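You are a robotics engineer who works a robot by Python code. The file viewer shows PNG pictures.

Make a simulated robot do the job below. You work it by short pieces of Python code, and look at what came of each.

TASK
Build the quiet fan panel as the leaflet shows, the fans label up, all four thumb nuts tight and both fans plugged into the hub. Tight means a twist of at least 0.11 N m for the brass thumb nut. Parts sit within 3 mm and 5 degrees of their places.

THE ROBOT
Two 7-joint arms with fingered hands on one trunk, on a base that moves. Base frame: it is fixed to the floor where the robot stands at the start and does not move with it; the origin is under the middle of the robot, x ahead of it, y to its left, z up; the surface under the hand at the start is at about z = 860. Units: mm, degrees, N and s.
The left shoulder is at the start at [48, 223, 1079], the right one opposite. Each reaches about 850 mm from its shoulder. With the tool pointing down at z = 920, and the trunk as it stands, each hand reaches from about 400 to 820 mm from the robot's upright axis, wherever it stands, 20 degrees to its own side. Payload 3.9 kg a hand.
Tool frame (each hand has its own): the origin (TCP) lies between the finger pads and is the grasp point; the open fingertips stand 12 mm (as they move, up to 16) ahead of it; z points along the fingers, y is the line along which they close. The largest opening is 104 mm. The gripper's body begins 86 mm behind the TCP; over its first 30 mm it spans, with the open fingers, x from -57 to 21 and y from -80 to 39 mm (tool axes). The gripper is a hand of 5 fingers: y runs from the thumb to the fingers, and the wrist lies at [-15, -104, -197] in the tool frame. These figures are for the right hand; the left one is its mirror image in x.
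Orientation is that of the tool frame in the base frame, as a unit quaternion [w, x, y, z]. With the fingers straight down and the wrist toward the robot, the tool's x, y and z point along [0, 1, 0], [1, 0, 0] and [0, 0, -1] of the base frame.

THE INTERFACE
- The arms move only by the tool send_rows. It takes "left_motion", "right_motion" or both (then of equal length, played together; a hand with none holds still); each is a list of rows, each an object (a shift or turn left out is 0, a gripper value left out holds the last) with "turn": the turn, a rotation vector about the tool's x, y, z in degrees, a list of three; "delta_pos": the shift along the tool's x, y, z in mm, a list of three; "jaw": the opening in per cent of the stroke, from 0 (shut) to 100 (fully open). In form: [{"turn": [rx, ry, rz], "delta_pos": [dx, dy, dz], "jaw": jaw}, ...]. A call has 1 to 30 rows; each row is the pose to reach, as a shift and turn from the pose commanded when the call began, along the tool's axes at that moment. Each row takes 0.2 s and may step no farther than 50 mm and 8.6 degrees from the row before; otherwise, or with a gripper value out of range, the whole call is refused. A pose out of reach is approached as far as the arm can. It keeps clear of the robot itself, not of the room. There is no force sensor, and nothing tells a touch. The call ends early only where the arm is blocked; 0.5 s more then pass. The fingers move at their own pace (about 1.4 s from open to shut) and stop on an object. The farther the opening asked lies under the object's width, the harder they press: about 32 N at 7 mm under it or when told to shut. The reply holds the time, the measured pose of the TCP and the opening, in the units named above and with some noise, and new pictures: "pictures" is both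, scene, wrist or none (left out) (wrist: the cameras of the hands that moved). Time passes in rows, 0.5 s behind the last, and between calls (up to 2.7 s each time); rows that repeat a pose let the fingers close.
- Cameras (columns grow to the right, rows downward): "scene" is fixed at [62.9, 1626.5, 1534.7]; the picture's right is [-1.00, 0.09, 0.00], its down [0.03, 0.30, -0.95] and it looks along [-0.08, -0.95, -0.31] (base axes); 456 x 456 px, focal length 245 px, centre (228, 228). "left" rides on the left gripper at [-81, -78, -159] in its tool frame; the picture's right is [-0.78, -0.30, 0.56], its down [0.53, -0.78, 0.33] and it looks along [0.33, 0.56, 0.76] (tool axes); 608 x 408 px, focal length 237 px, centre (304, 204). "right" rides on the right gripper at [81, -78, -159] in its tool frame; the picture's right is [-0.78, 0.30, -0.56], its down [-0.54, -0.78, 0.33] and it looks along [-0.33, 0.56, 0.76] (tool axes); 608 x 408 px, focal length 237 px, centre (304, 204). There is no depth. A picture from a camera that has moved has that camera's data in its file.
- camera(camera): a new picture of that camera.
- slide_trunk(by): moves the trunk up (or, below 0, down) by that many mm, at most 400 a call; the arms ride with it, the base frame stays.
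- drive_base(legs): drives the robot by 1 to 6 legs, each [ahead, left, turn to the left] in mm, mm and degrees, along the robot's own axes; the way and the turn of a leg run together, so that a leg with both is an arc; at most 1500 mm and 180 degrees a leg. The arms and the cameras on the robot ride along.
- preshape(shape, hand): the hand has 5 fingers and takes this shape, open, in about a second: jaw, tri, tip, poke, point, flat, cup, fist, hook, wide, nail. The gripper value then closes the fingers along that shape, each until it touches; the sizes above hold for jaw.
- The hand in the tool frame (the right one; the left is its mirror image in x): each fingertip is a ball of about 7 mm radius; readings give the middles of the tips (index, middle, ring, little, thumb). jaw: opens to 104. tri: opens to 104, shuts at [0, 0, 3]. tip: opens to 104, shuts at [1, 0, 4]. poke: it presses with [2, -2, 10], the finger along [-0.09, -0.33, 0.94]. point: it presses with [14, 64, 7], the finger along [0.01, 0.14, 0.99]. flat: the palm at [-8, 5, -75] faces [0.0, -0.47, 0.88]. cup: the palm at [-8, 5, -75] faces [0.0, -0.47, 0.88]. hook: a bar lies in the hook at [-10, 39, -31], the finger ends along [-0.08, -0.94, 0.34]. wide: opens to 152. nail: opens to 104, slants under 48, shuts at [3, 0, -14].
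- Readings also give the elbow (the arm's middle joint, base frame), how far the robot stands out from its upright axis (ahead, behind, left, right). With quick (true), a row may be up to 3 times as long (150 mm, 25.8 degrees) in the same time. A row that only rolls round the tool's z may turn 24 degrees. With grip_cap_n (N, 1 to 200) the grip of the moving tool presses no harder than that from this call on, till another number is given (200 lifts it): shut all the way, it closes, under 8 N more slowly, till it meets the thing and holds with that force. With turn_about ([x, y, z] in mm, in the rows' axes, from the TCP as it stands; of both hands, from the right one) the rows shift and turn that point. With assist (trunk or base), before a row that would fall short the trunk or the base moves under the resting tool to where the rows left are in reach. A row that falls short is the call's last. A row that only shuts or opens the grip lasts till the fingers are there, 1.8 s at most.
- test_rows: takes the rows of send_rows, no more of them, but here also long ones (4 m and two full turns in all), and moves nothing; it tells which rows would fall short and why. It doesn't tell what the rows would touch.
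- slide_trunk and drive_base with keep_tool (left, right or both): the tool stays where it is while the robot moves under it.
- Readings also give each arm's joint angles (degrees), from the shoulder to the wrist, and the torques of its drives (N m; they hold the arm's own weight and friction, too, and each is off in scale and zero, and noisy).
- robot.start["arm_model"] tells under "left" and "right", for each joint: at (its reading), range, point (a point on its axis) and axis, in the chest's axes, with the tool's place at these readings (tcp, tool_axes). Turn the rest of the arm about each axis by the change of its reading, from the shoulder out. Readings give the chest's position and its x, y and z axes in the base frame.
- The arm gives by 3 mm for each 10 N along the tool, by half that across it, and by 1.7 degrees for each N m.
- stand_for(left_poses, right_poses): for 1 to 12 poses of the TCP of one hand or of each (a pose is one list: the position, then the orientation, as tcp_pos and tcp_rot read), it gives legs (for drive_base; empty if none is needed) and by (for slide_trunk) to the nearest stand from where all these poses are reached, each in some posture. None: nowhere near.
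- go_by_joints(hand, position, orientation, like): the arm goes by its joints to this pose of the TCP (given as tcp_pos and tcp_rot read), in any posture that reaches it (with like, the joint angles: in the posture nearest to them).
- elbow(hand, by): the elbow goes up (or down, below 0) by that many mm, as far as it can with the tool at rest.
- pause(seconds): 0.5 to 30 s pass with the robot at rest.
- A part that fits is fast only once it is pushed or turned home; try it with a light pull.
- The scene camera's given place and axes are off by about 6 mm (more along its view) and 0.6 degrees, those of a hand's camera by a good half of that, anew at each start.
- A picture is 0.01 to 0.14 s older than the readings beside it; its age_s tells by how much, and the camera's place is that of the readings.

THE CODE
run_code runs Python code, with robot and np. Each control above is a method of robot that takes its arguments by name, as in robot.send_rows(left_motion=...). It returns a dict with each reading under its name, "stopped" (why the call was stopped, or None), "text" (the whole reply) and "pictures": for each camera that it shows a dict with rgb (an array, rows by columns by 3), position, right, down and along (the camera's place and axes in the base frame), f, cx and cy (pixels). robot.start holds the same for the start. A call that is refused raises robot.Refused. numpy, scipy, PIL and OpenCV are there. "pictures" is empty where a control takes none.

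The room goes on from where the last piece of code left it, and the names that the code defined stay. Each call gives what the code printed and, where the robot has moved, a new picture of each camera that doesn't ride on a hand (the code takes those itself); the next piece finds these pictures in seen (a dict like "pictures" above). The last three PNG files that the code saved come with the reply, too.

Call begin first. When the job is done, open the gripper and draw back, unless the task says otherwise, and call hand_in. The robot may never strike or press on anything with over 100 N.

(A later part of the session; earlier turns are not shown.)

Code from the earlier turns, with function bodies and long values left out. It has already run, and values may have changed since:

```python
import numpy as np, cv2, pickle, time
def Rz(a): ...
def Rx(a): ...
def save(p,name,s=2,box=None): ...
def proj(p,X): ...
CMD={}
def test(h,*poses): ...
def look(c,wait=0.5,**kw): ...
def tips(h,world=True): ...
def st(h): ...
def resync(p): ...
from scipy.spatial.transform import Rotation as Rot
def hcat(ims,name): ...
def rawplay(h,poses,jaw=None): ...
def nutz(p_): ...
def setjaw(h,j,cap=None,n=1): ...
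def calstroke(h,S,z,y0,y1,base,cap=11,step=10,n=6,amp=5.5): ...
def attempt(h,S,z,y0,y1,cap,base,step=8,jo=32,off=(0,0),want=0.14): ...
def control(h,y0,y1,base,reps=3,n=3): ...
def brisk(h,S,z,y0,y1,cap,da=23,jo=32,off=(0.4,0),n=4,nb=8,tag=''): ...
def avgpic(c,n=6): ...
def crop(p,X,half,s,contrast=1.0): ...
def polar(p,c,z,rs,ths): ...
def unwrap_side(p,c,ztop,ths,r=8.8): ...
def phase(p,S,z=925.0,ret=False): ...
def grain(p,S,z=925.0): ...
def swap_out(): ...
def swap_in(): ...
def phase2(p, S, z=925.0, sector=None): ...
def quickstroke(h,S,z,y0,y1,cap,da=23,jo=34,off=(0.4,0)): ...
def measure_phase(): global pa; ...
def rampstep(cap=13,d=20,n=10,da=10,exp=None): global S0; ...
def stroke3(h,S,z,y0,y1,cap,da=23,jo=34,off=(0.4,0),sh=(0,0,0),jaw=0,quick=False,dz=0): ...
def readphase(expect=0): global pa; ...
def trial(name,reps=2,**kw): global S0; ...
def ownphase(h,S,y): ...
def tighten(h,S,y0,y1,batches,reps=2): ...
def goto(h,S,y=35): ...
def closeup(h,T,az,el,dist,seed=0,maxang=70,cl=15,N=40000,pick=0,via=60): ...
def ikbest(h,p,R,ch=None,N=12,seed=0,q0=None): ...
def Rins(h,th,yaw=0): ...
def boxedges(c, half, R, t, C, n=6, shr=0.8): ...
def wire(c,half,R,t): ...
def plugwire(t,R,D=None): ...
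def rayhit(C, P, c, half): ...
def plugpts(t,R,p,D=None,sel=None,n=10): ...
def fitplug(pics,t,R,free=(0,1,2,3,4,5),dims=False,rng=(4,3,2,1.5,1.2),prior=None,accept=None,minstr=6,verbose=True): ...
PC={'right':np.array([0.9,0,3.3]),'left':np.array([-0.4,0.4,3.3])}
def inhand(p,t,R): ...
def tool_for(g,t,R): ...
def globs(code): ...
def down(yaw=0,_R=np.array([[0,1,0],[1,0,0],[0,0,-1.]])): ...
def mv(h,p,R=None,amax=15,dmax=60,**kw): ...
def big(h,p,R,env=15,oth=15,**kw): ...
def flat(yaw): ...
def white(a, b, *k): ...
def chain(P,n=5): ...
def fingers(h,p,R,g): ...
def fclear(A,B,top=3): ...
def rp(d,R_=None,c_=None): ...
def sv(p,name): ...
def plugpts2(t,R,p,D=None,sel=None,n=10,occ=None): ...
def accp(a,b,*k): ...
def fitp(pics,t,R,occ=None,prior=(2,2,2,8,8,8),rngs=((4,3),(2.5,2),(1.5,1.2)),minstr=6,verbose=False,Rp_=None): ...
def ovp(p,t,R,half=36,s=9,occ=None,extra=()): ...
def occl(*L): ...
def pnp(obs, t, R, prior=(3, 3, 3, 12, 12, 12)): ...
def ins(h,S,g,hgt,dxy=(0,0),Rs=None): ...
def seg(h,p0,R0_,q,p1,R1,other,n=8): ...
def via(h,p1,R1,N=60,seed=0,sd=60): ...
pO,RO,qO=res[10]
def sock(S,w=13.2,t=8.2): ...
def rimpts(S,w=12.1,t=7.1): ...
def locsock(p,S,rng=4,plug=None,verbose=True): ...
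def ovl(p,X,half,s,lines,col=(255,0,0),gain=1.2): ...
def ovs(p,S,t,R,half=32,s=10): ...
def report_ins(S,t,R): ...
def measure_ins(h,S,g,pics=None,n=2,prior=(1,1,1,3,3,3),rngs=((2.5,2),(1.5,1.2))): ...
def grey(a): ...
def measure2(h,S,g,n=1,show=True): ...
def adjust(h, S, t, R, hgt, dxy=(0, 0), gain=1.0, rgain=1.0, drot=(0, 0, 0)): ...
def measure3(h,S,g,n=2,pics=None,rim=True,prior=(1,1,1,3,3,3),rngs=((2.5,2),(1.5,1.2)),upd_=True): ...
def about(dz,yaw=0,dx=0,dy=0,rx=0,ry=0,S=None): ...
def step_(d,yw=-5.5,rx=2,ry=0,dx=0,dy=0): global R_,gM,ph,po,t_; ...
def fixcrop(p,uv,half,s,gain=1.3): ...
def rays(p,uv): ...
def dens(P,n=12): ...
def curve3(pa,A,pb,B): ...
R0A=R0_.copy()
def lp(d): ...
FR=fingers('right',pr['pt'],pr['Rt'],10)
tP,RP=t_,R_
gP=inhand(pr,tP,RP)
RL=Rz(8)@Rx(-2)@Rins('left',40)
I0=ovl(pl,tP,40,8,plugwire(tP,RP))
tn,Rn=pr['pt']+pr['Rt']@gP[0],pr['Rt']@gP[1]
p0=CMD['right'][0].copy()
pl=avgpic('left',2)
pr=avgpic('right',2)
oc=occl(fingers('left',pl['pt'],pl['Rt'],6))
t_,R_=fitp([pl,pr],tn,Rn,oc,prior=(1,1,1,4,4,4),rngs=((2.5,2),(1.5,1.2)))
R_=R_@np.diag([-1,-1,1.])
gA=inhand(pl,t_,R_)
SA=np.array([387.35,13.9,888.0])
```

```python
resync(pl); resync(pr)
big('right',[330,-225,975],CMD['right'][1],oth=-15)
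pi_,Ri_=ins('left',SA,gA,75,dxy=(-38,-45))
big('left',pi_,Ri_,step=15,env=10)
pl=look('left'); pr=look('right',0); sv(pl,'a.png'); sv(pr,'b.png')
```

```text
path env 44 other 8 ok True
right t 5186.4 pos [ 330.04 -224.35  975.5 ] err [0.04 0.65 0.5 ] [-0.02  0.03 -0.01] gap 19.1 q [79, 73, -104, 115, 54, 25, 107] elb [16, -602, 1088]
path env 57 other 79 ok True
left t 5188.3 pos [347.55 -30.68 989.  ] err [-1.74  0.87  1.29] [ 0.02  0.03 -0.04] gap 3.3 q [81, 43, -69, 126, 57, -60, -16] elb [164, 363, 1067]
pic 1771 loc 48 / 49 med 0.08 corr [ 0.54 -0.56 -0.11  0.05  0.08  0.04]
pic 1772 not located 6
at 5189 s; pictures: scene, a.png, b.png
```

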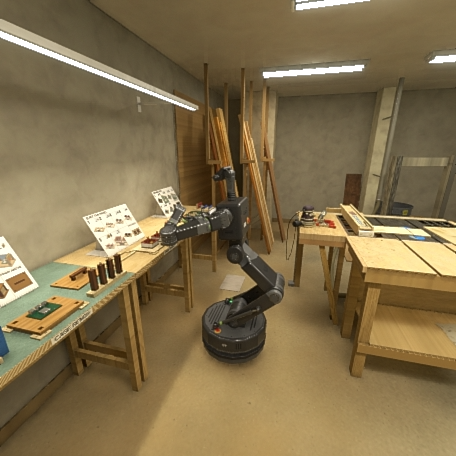

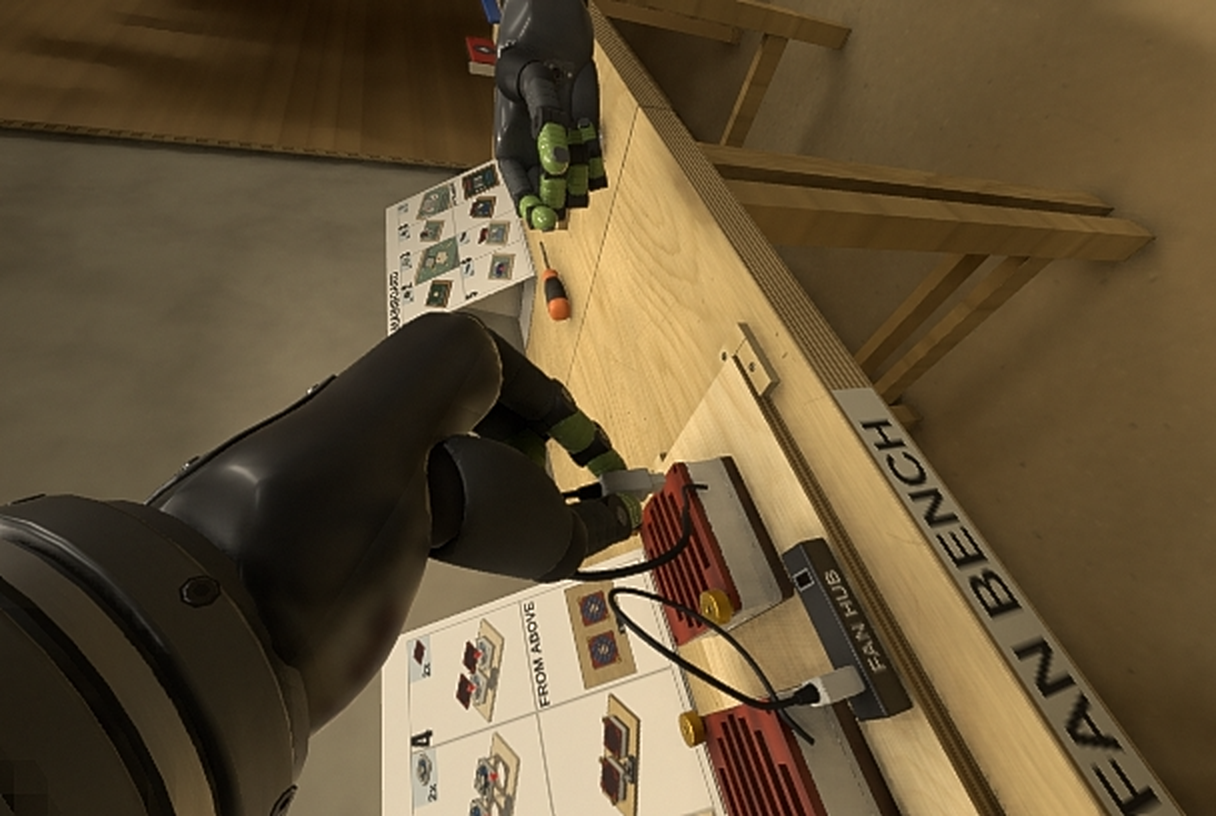

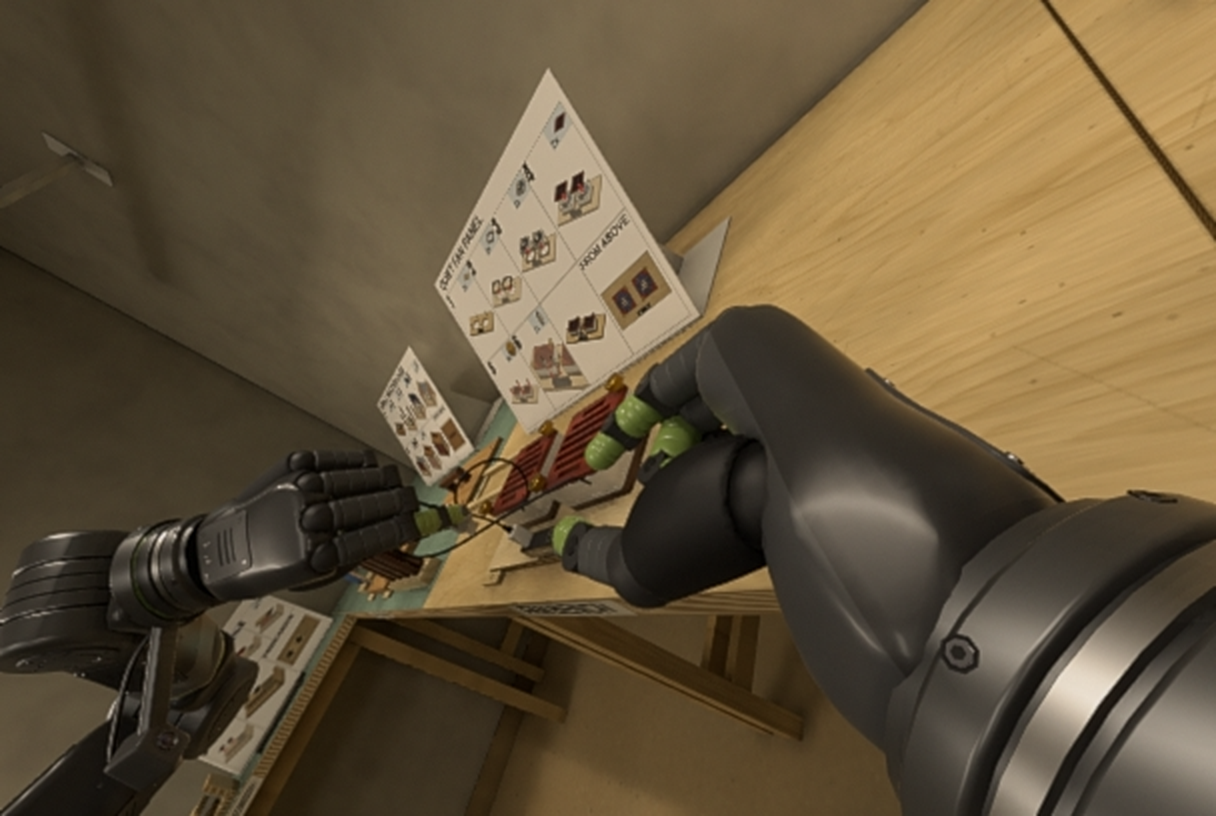

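```python
resync(pl)
pi_,Ri_=ins('left',SA,gA,25,dxy=(-34,-4))
big('left',pi_,Ri_,step=12,env=-5)
Mi=np.diag([1,-1,1.]); ROr=Mi@RO@np.diag([-1,1,1.]); pOr=np.array([pO[0],72-pO[1],pO[2]]); print(np.linalg.det(ROr))
bv=via('right',pOr+[-10,-10,-10],ROr)
print(test('right',(bv[1],bv[2]),(pOr,ROr)))
pl=look('left'); sv(pl,'a.png')
```

```text
path env 8 other 120 ok True
left t 5190.3 pos [353.19   9.68 938.2 ] err [-0.1   0.23  0.49] [ 0.02  0.03 -0.04] gap 3.3 q [73, 51, -71, 127, 55, -51, -22] elb [126, 394, 1048]
0.9999999999999993
via 31.605605843697653 [ 270.26 -166.9   991.42]
every row is in reach
right fingertips at the last pose, as now bent (base frame): [[255.0, -46.0, 859.0], [231.0, -96.0, 869.0], [213.0, -100.0, 868.0], [201.0, -104.0, 865.0], [245.0, -52.0, 894.0]]
pic 1773 loc 38 / 39 med 0.08 corr [ 0.49  0.16 -0.14  0.04  0.05  0.05]
at 5191 s; pictures: scene, a.png
```

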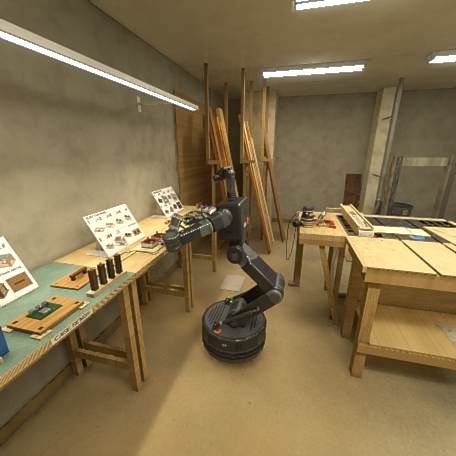

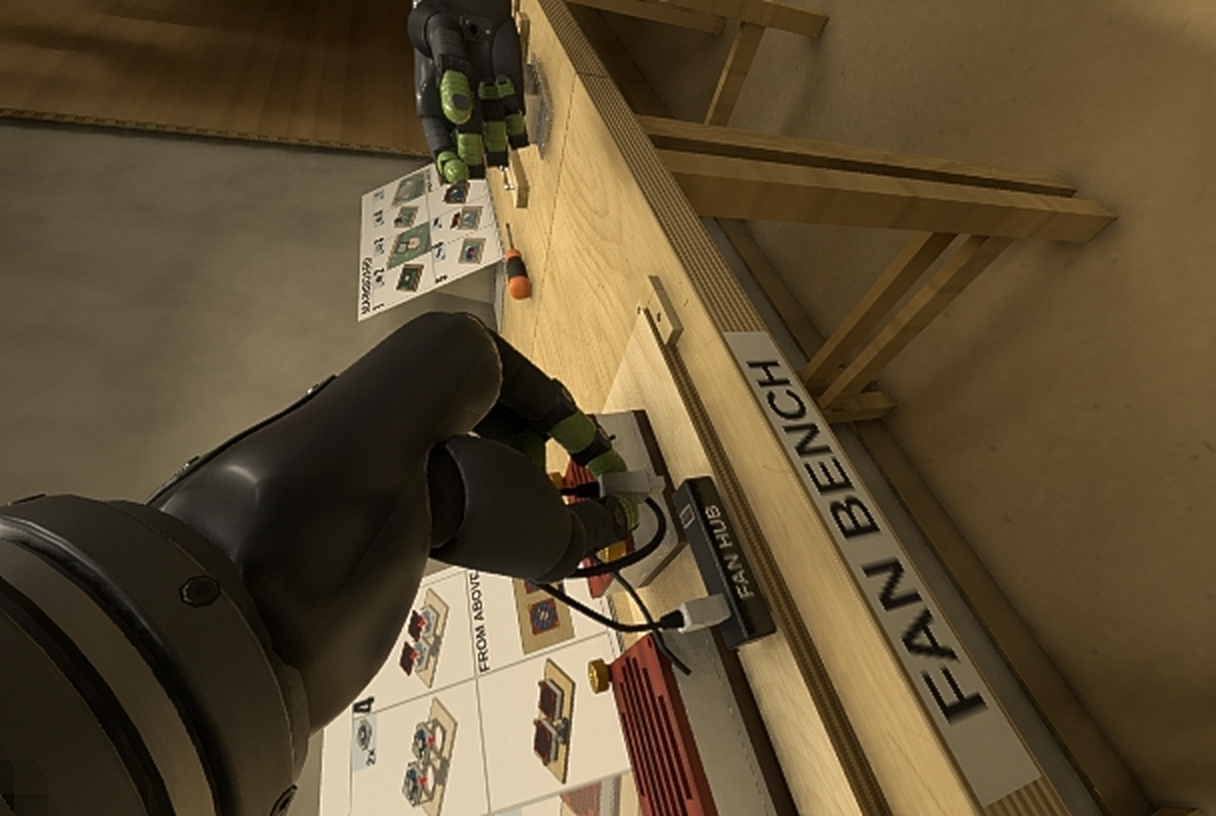

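```python
big('right',bv[1],bv[2],step=25); big('right',pOr+[-10,-10,-10],ROr,step=20)
pr=look('right'); pl=look('left',0); sv(pr,'a.png'); hcat([ovl(pr,SA+[-10,0,25],110,3,[]),ovl(pl,SA+[-10,0,25],82,4,[])],'b.png')
```

```text
path env 44 other 99 ok True
right t 5192.5 pos [ 270.15 -167.72  992.1 ] err [-0.11 -0.81  0.68] [-0.08  0.11 -0.14] gap 19.1 q [114, 71, -133, 129, 40, 8, 156] elb [27, -599, 1153]
path env 32 other 50 ok True
right t 5196.0 pos [242.88  25.93 866.7 ] err [ 1.56 -1.45  0.68] [-0.25  0.07 -0.04] gap 19.1 q [96, 27, -129, 112, 71, 10, 169] elb [208, -431, 1110]
pic 1774 not located 0
pic 1775 loc 39 / 40 med 0.06 corr [ 0.42 -0.26 -0.28  0.03  0.01  0.  ]
at 5196 s; pictures: scene, a.png, b.png
```

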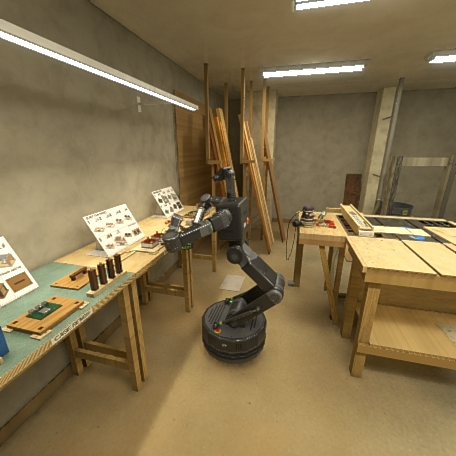

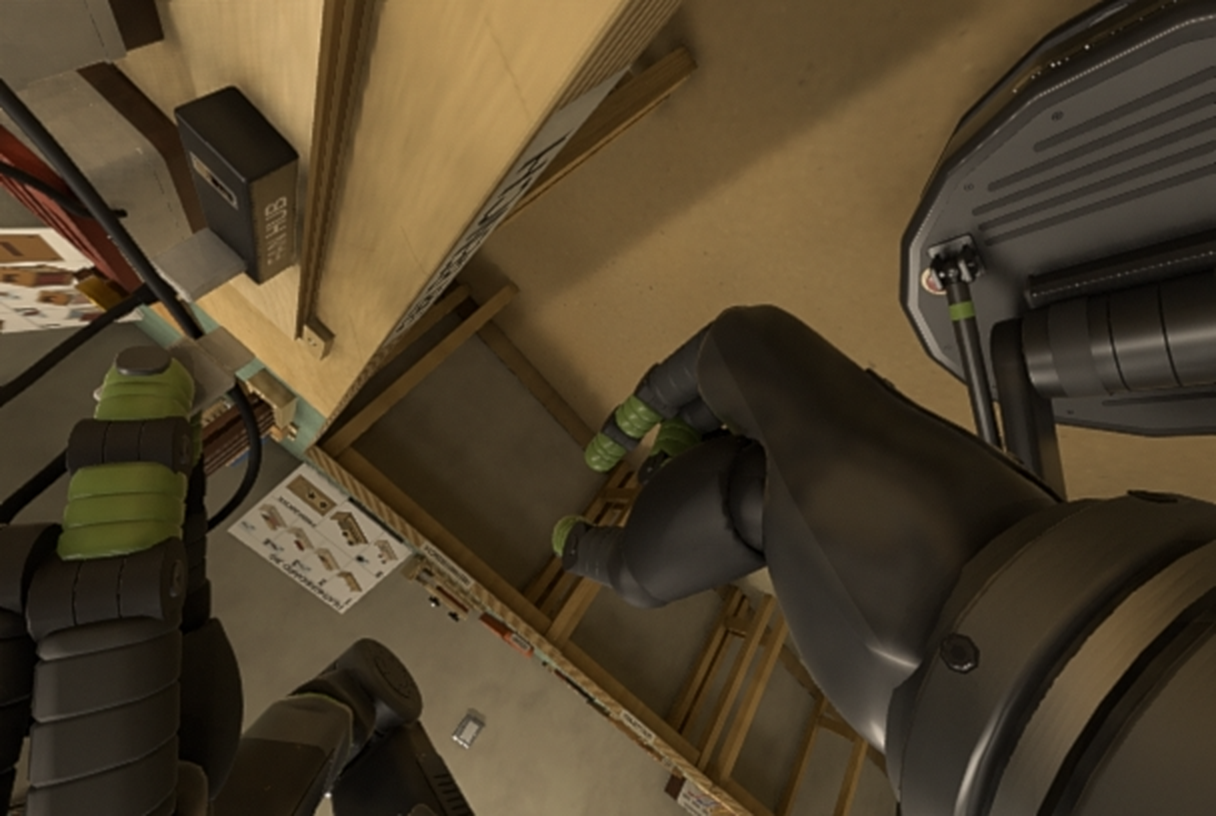

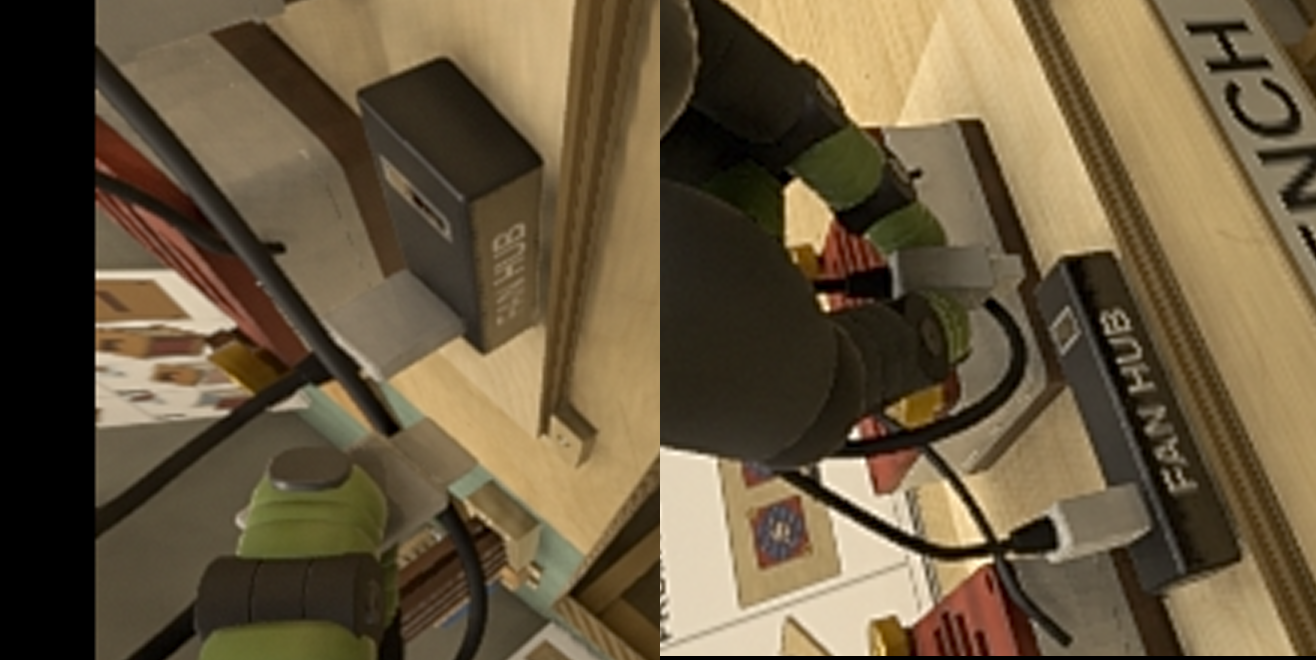

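```python
resync(pl)
mv('left',*ins('left',SA,gA,9,dxy=(-28,0)),step=6)
I0=ovl(look('right',verbose=False),SA+[-10,0,20],82,4,[])
mv('left',*ins('left',SA,gA,8,dxy=(0,0)),step=5)
pr=avgpic('right',2); pl=avgpic('left',2)
hcat([I0,ovl(pr,SA+[-10,0,20],82,4,[])],'a.png')
tn,Rn=pl['pt']+pl['Rt']@gA[0],pl['Rt']@gA[1]
hcat([ovl(pr,SA+[0,0,10],40,8,plugwire(tn,Rn)+sock(SA,12.1,7.1)),ovl(pl,SA+[0,0,10],40,8,plugwire(tn,Rn)+sock(SA,12.1,7.1))],'b.png')
```

```text
left t 5198.2 pos [358.2   12.57 923.3 ] err [-1.09 -0.88  1.59] [-0.06  0.17  0.44] gap 3.3 q [72, 51, -71, 125, 53, -50, -22] elb [120, 396, 1038]
left t 5200.2 pos [386.41  12.84 920.2 ] err [-0.88 -0.62 -0.51] [-0.06  0.17  0.44] gap 3.2 q [73, 49, -73, 119, 56, -47, -26] elb [131, 386, 1040]
at 5202 s; pictures: scene, a.png, b.png
```

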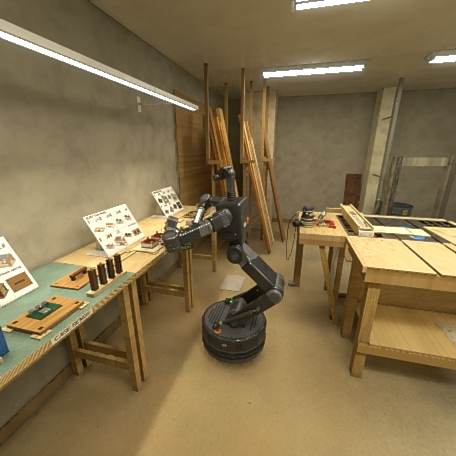

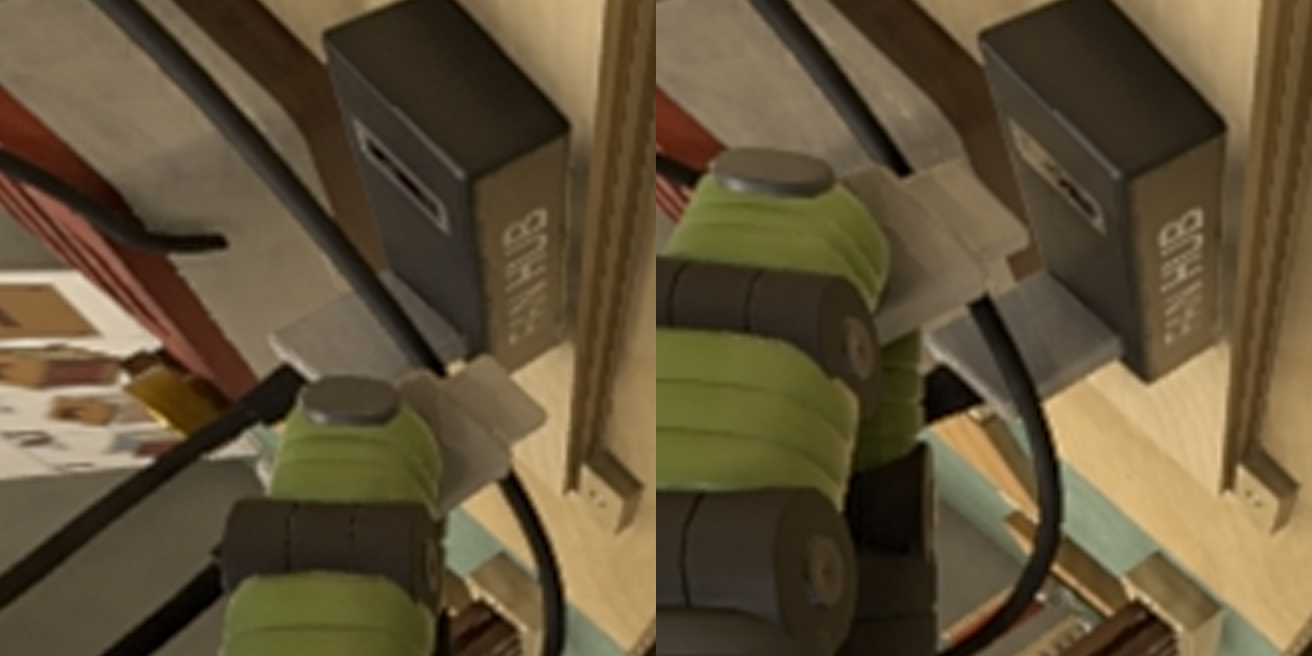

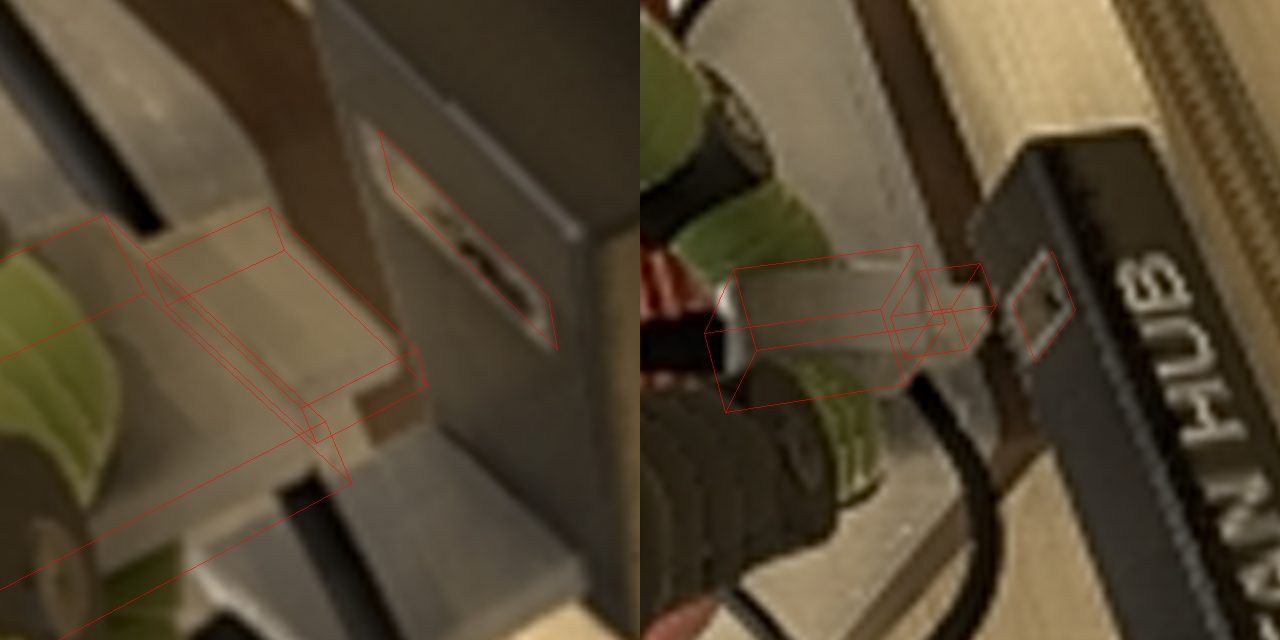

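```python
def uncrop(p,X,half,s,pts,x0=0): return (proj(p,np.array(X,float))-half+(np.array(pts,float)-[x0,0])/s)*2
SH={'left':np.zeros(3),'right':np.zeros(3)}
for p_ in (pl,pr): SH[p_['cam']]=locsock(p_,SA,rng=2.5)
tn,Rn=pl['pt']+pl['Rt']@gA[0],pl['Rt']@gA[1]
oc=occl(fingers('left',pl['pt'],pl['Rt'],6))
t_,R_=fitp([pl,pr],tn,Rx(4)@Rn,oc,prior=(1.5,1.5,1.5,4,4,4),rngs=((3,2.5),(2,1.5),(1.5,1.2))); report_ins(SA,t_,R_)
hcat([ovs(pr,SA,t_,R_,40,8),ovs(pl,SA,t_,R_,27,12)],'b.png')
A_=uncrop(pl,SA+[0,0,10],40,8,[(915,385),(950,425),(980,480),(990,540),(975,610)],640)
B_=uncrop(pr,SA+[-10,0,20],82,4,[(830,85),(900,165),(985,305),(1025,370),(1050,450),(1050,530),(1025,600),(960,650)],656)
print((curve3(pl,A_,pr,B_)-np.r_[SA,0]).round(1))
```

```text
rim left [-1.  -0.1] score 19.2 n 64 shift [-0.15  0.29 -0.8 ]
rim right [-1.7 -0.8] score 12.6 n 64 shift [-0.84 -0.44 -0.2 ]
fit [ 0.24  0.48 -0.04 -1.94  0.92  0.44] n [68, 61] med 0.16 inl 0.91 sd [0.07 0.14 0.04 0.63 0.31 0.55]
tip-S [0.94 0.5  7.72] rot [ 0.1  1.3 -0.6]
[[ 14.6   0.4  10.7   1.2]
 [  9.6   4.2  12.1   0.1]
 [  4.2   8.   13.8   0.1]
 [  0.9  10.9  14.6   0.1]
 [ -1.1  13.7  15.1   0.1]
 [ -3.   16.5  15.6   0. ]
 [ -7.   19.8  17.1   0.4]
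 [-12.2  23.6  20.    0.6]
 [-18.2  27.4  23.1   0. ]
 [-18.4  29.3  23.5   0. ]
 [-20.   31.6  25.4   0. ]
 [-21.7  34.   27.3   0. ]]
at 5202 s; pictures: b.png
```

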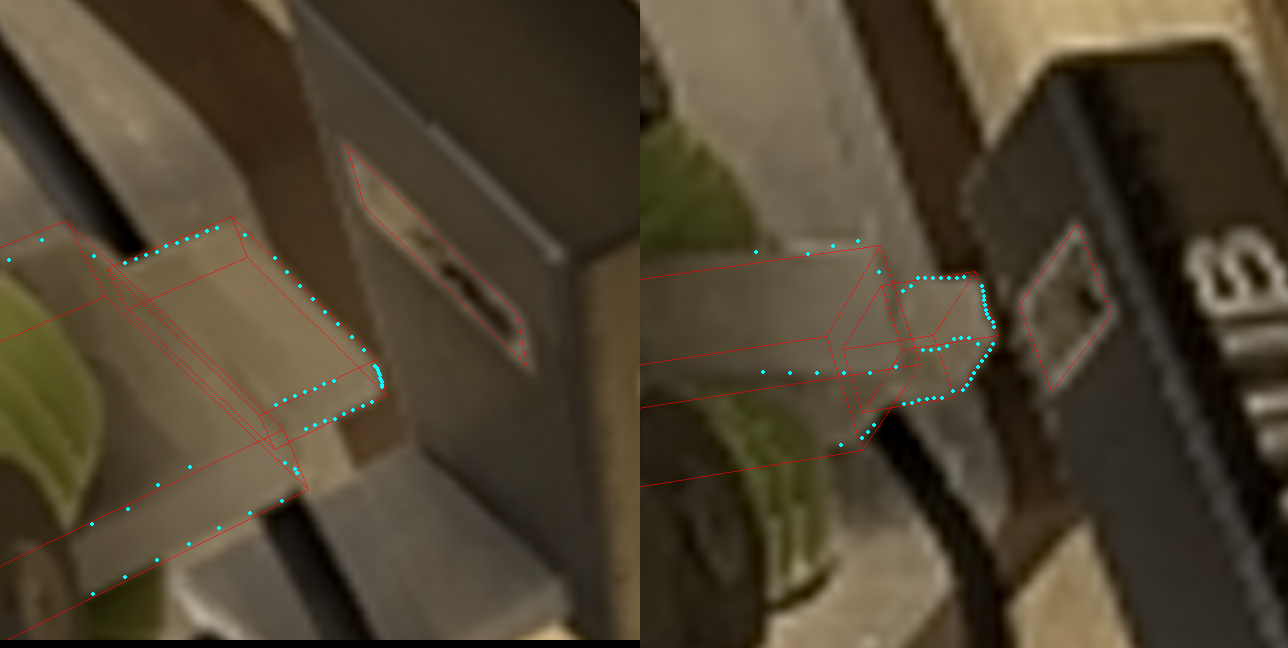

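```python
gM=inhand(pl,t_,R_)
adjust('left',SA,t_,R_,7.0,dxy=(-7,-5))
pz=CMD['left'][0].copy()
mv('left',pz+[0,0,-5.3],step=2,quiet=True)
ph,po,t_,R_,gM=measure3('left',SA,gM,n=1,rim=False)
Ia=[ovl(po,SA+[0,0,10],54,6,[]),ovl(ph,SA+[0,0,10],40,8,[])]; hcat(Ia,'a.png')
```

```text
fit [-0.01 -0.2   0.    0.66  0.12 -0.4 ] n [71, 58] med 0.17 inl 0.82 sd [0.07 0.15 0.04 0.62 0.29 0.55]
tip-S [-6.67 -5.02  2.86] rot [ 3.4 -1.7 -1.9]
   tool z 914.77 grip [-3.66 -1.24  5.6 ] [1.2 1.5 3.6]
at 5205 s; pictures: scene, b.png, a.png
```

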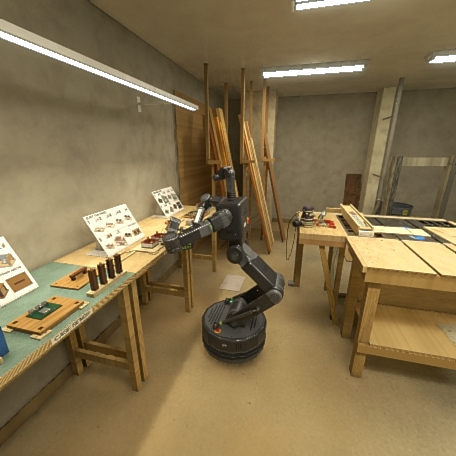

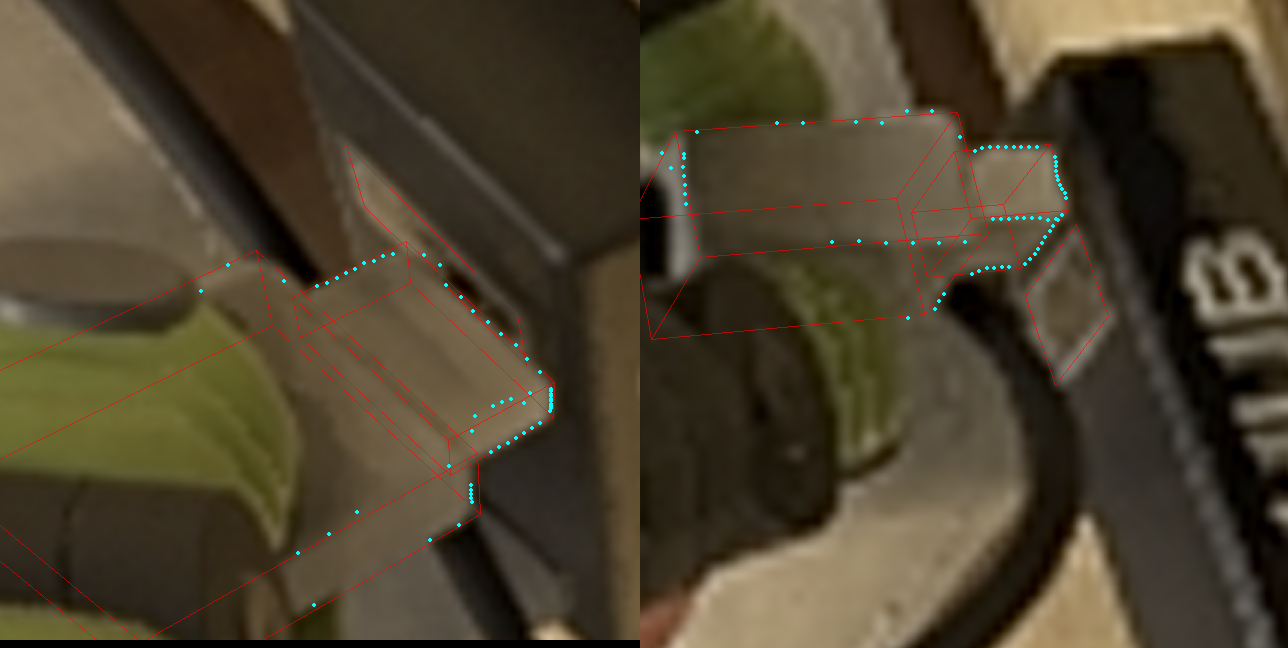

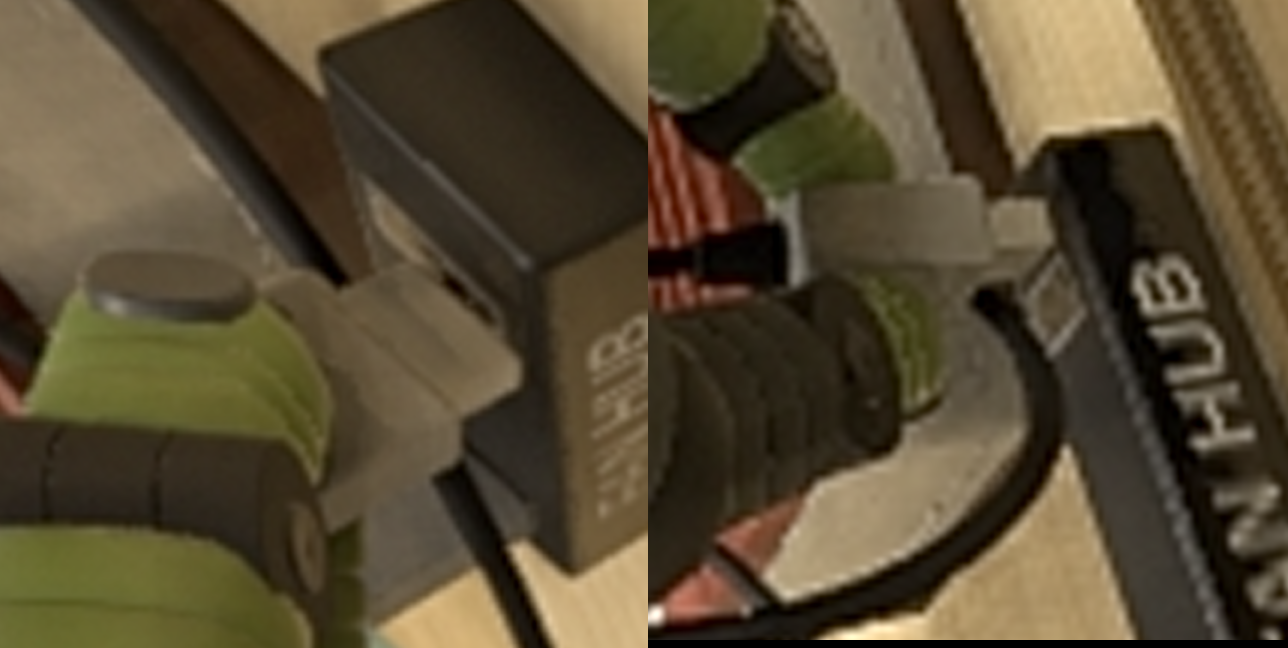

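```python
pz=CMD['left'][0].copy(); ims=[]
for dz,dy in ((25,8),(50,12),(75,15)):
    mv('left',pz+[0,dy,dz],step=6,quiet=True)
    p=look('left',verbose=False); ims.append(ovl(p,p['pt']+[0,0,-15],85,3,[]))
hcat(ims,'b.png'); pr=look('right',0,verbose=False); sv(pr,'a.png')
```

```text
at 5211 s; pictures: scene, b.png, a.png
```

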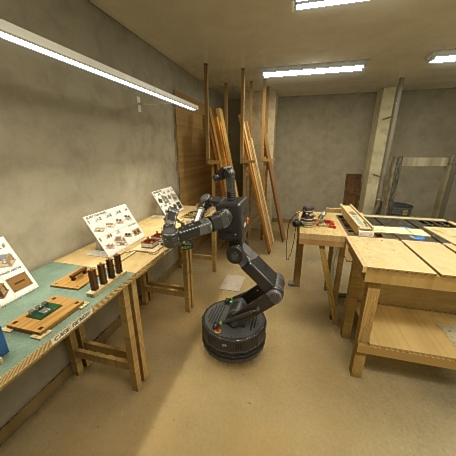

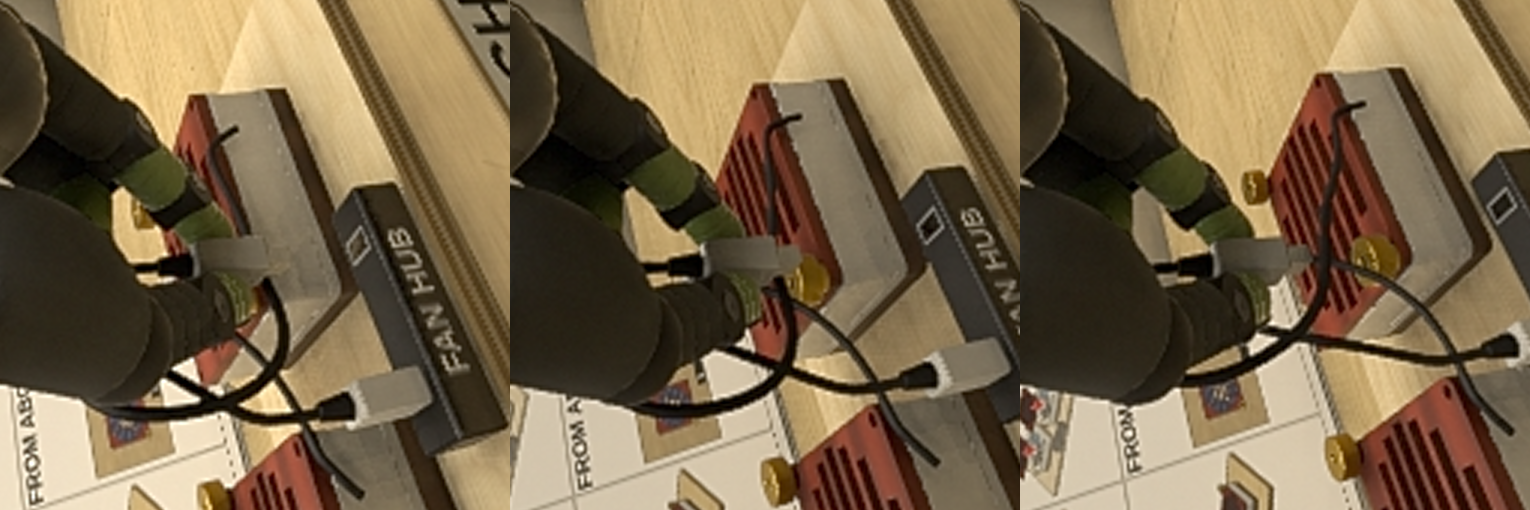

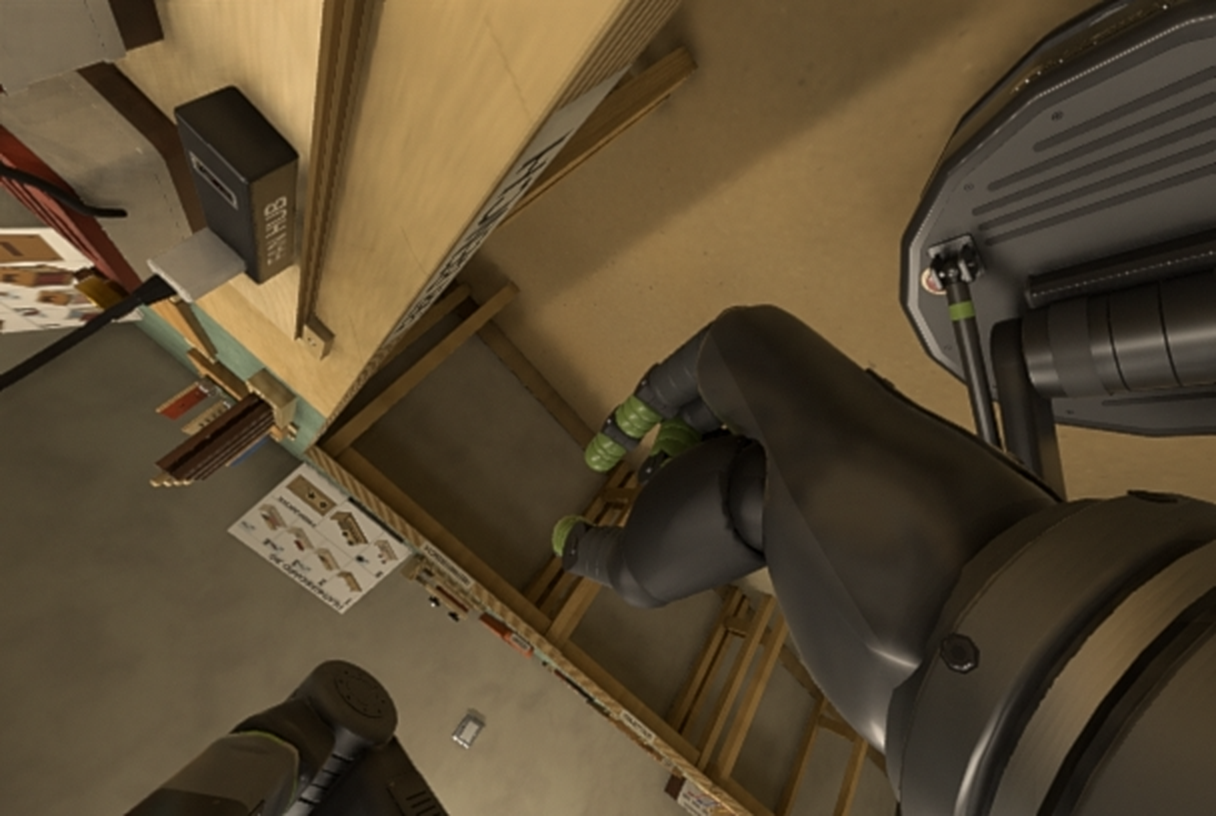

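```python
ims=[]
for dx,dy,dz in ((10,15,60),(10,10,35),(7,6,10)):
    mv('left',pz+[dx,dy,dz],step=6,quiet=True)
    p=look('left',verbose=False); ims.append(ovl(p,p['pt']+[0,0,-15],85,3,[]))
hcat(ims,'b.png'); pr=look('right',0,verbose=False); sv(pr,'a.png')
```

```text
at 5217 s; pictures: scene, b.png, a.png
```

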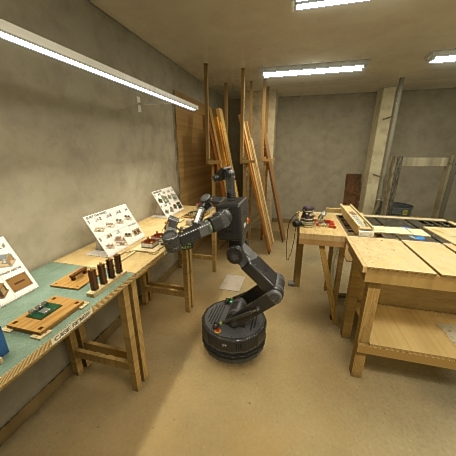

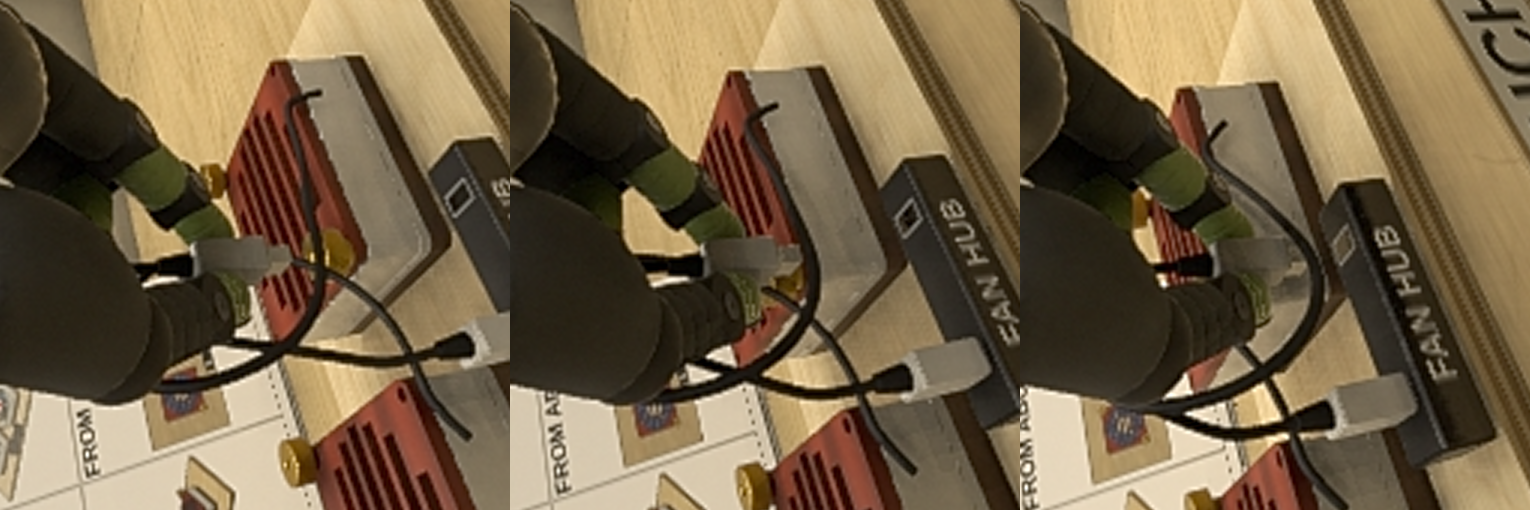

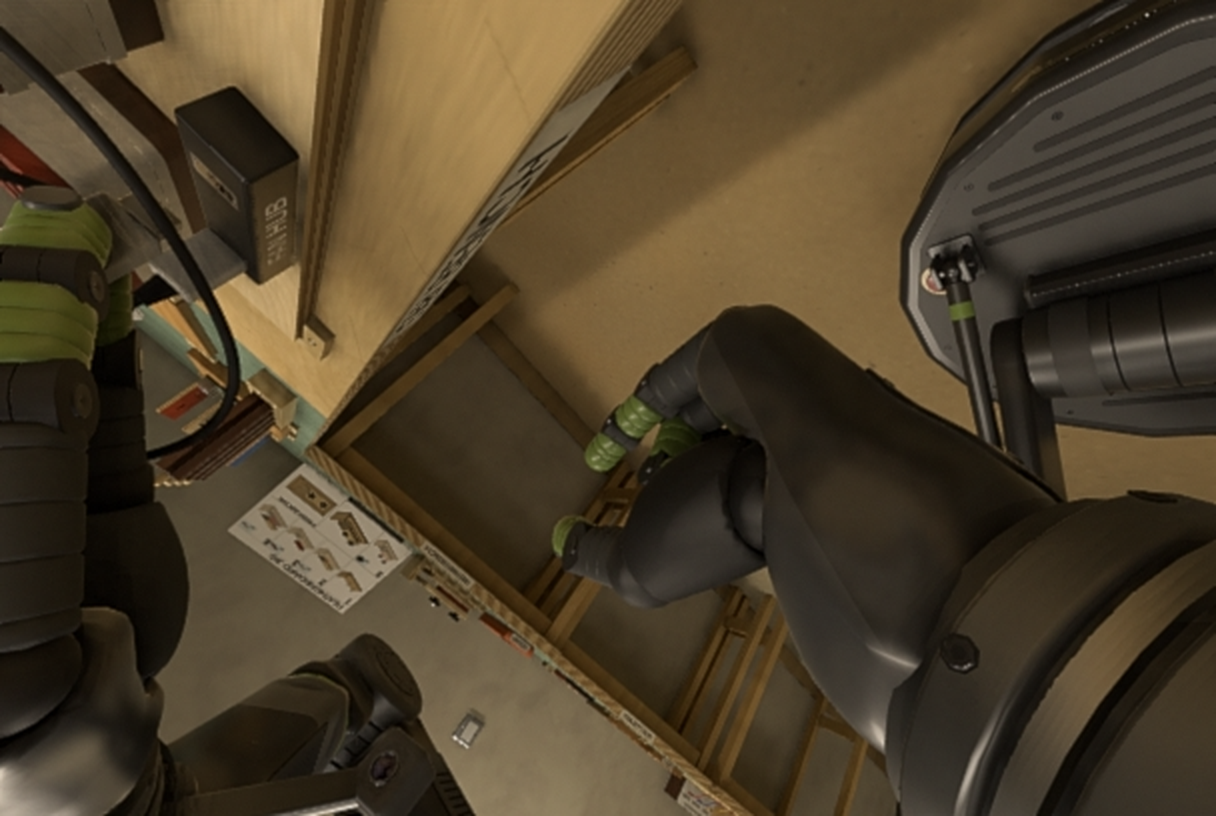

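```python
pl=p
A_=uncrop(pl,pl['pt']+[0,0,-15],85,3,[(1215,172),(1250,192),(1290,225),(1315,265),(1318,300),(1300,345),(1265,380),(1220,402)],1020)
B_=np.array([(0,37),(50,85),(100,140),(150,200),(195,270),(225,330),(233,380),(215,425),(180,445),(150,452)],float)
cc=curve3(pr,B_,pl,A_); print((cc-np.r_[SA,0]).round(1)[::2]); tn=pl['pt']+pl['Rt']@gM[0]; print(tn-SA)
```

```text
[[ 18.3 -33.8  17.9   0.4]
 [ 15.3 -29.8  17.1   0.1]
 [ 12.1 -24.5  16.4   0.2]
 [  7.7 -18.9  16.    0.3]
 [  2.1 -12.8  16.2   0.1]
 [ -5.1  -6.2  17.2   0. ]
 [-12.3   5.7  18.6   0.1]
 [-20.6  12.3  21.8   0. ]
 [-28.2  19.2  26.    0. ]
 [-34.4  27.9  31.1   0. ]
 [-37.7  36.9  39.1   0. ]
 [-39.   41.3  46.7   0.1]
 [-37.8  43.4  53.3   0.1]
 [-35.6  43.8  57.4   0.6]]
[ 0.39  1.16 30.8 ]
at 5217 s; pictures: none, as the robot has not moved
```

```python
mv('left',pz+[6.7,5,3.5],step=3,quiet=True)
ph,po,t_,R_,gM=measure3('left',SA,gM,rngs=((3,2.5),(2,1.5),(1.5,1.2)))
hcat([ovl(po,SA+[0,0,10],82,4,[]),ovl(ph,SA+[0,0,10],54,6,[])],'a.png')
```

```text
rim left [0.  0.4] score 11.5 n 52 shift [-0.2  -0.28 -0.03]
rim right [-0.1 -0.2] score 12.2 n 64 shift [-0.11 -0.02  0.04]
fit [ 0.02 -0.1  -0.09  0.26 -0.11 -0.13] n [53, 32] med 0.22 inl 0.76 sd [0.07 0.12 0.07 0.49 0.35 0.65]
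tip-S [1.74 0.16 5.45] rot [ 3.1 -6.9 -1.6]
   tool z 917.47 grip [-4.12 -1.37  5.47] [-0.6  5.1 -0.3]
at 5220 s; pictures: scene, b.png, a.png
```

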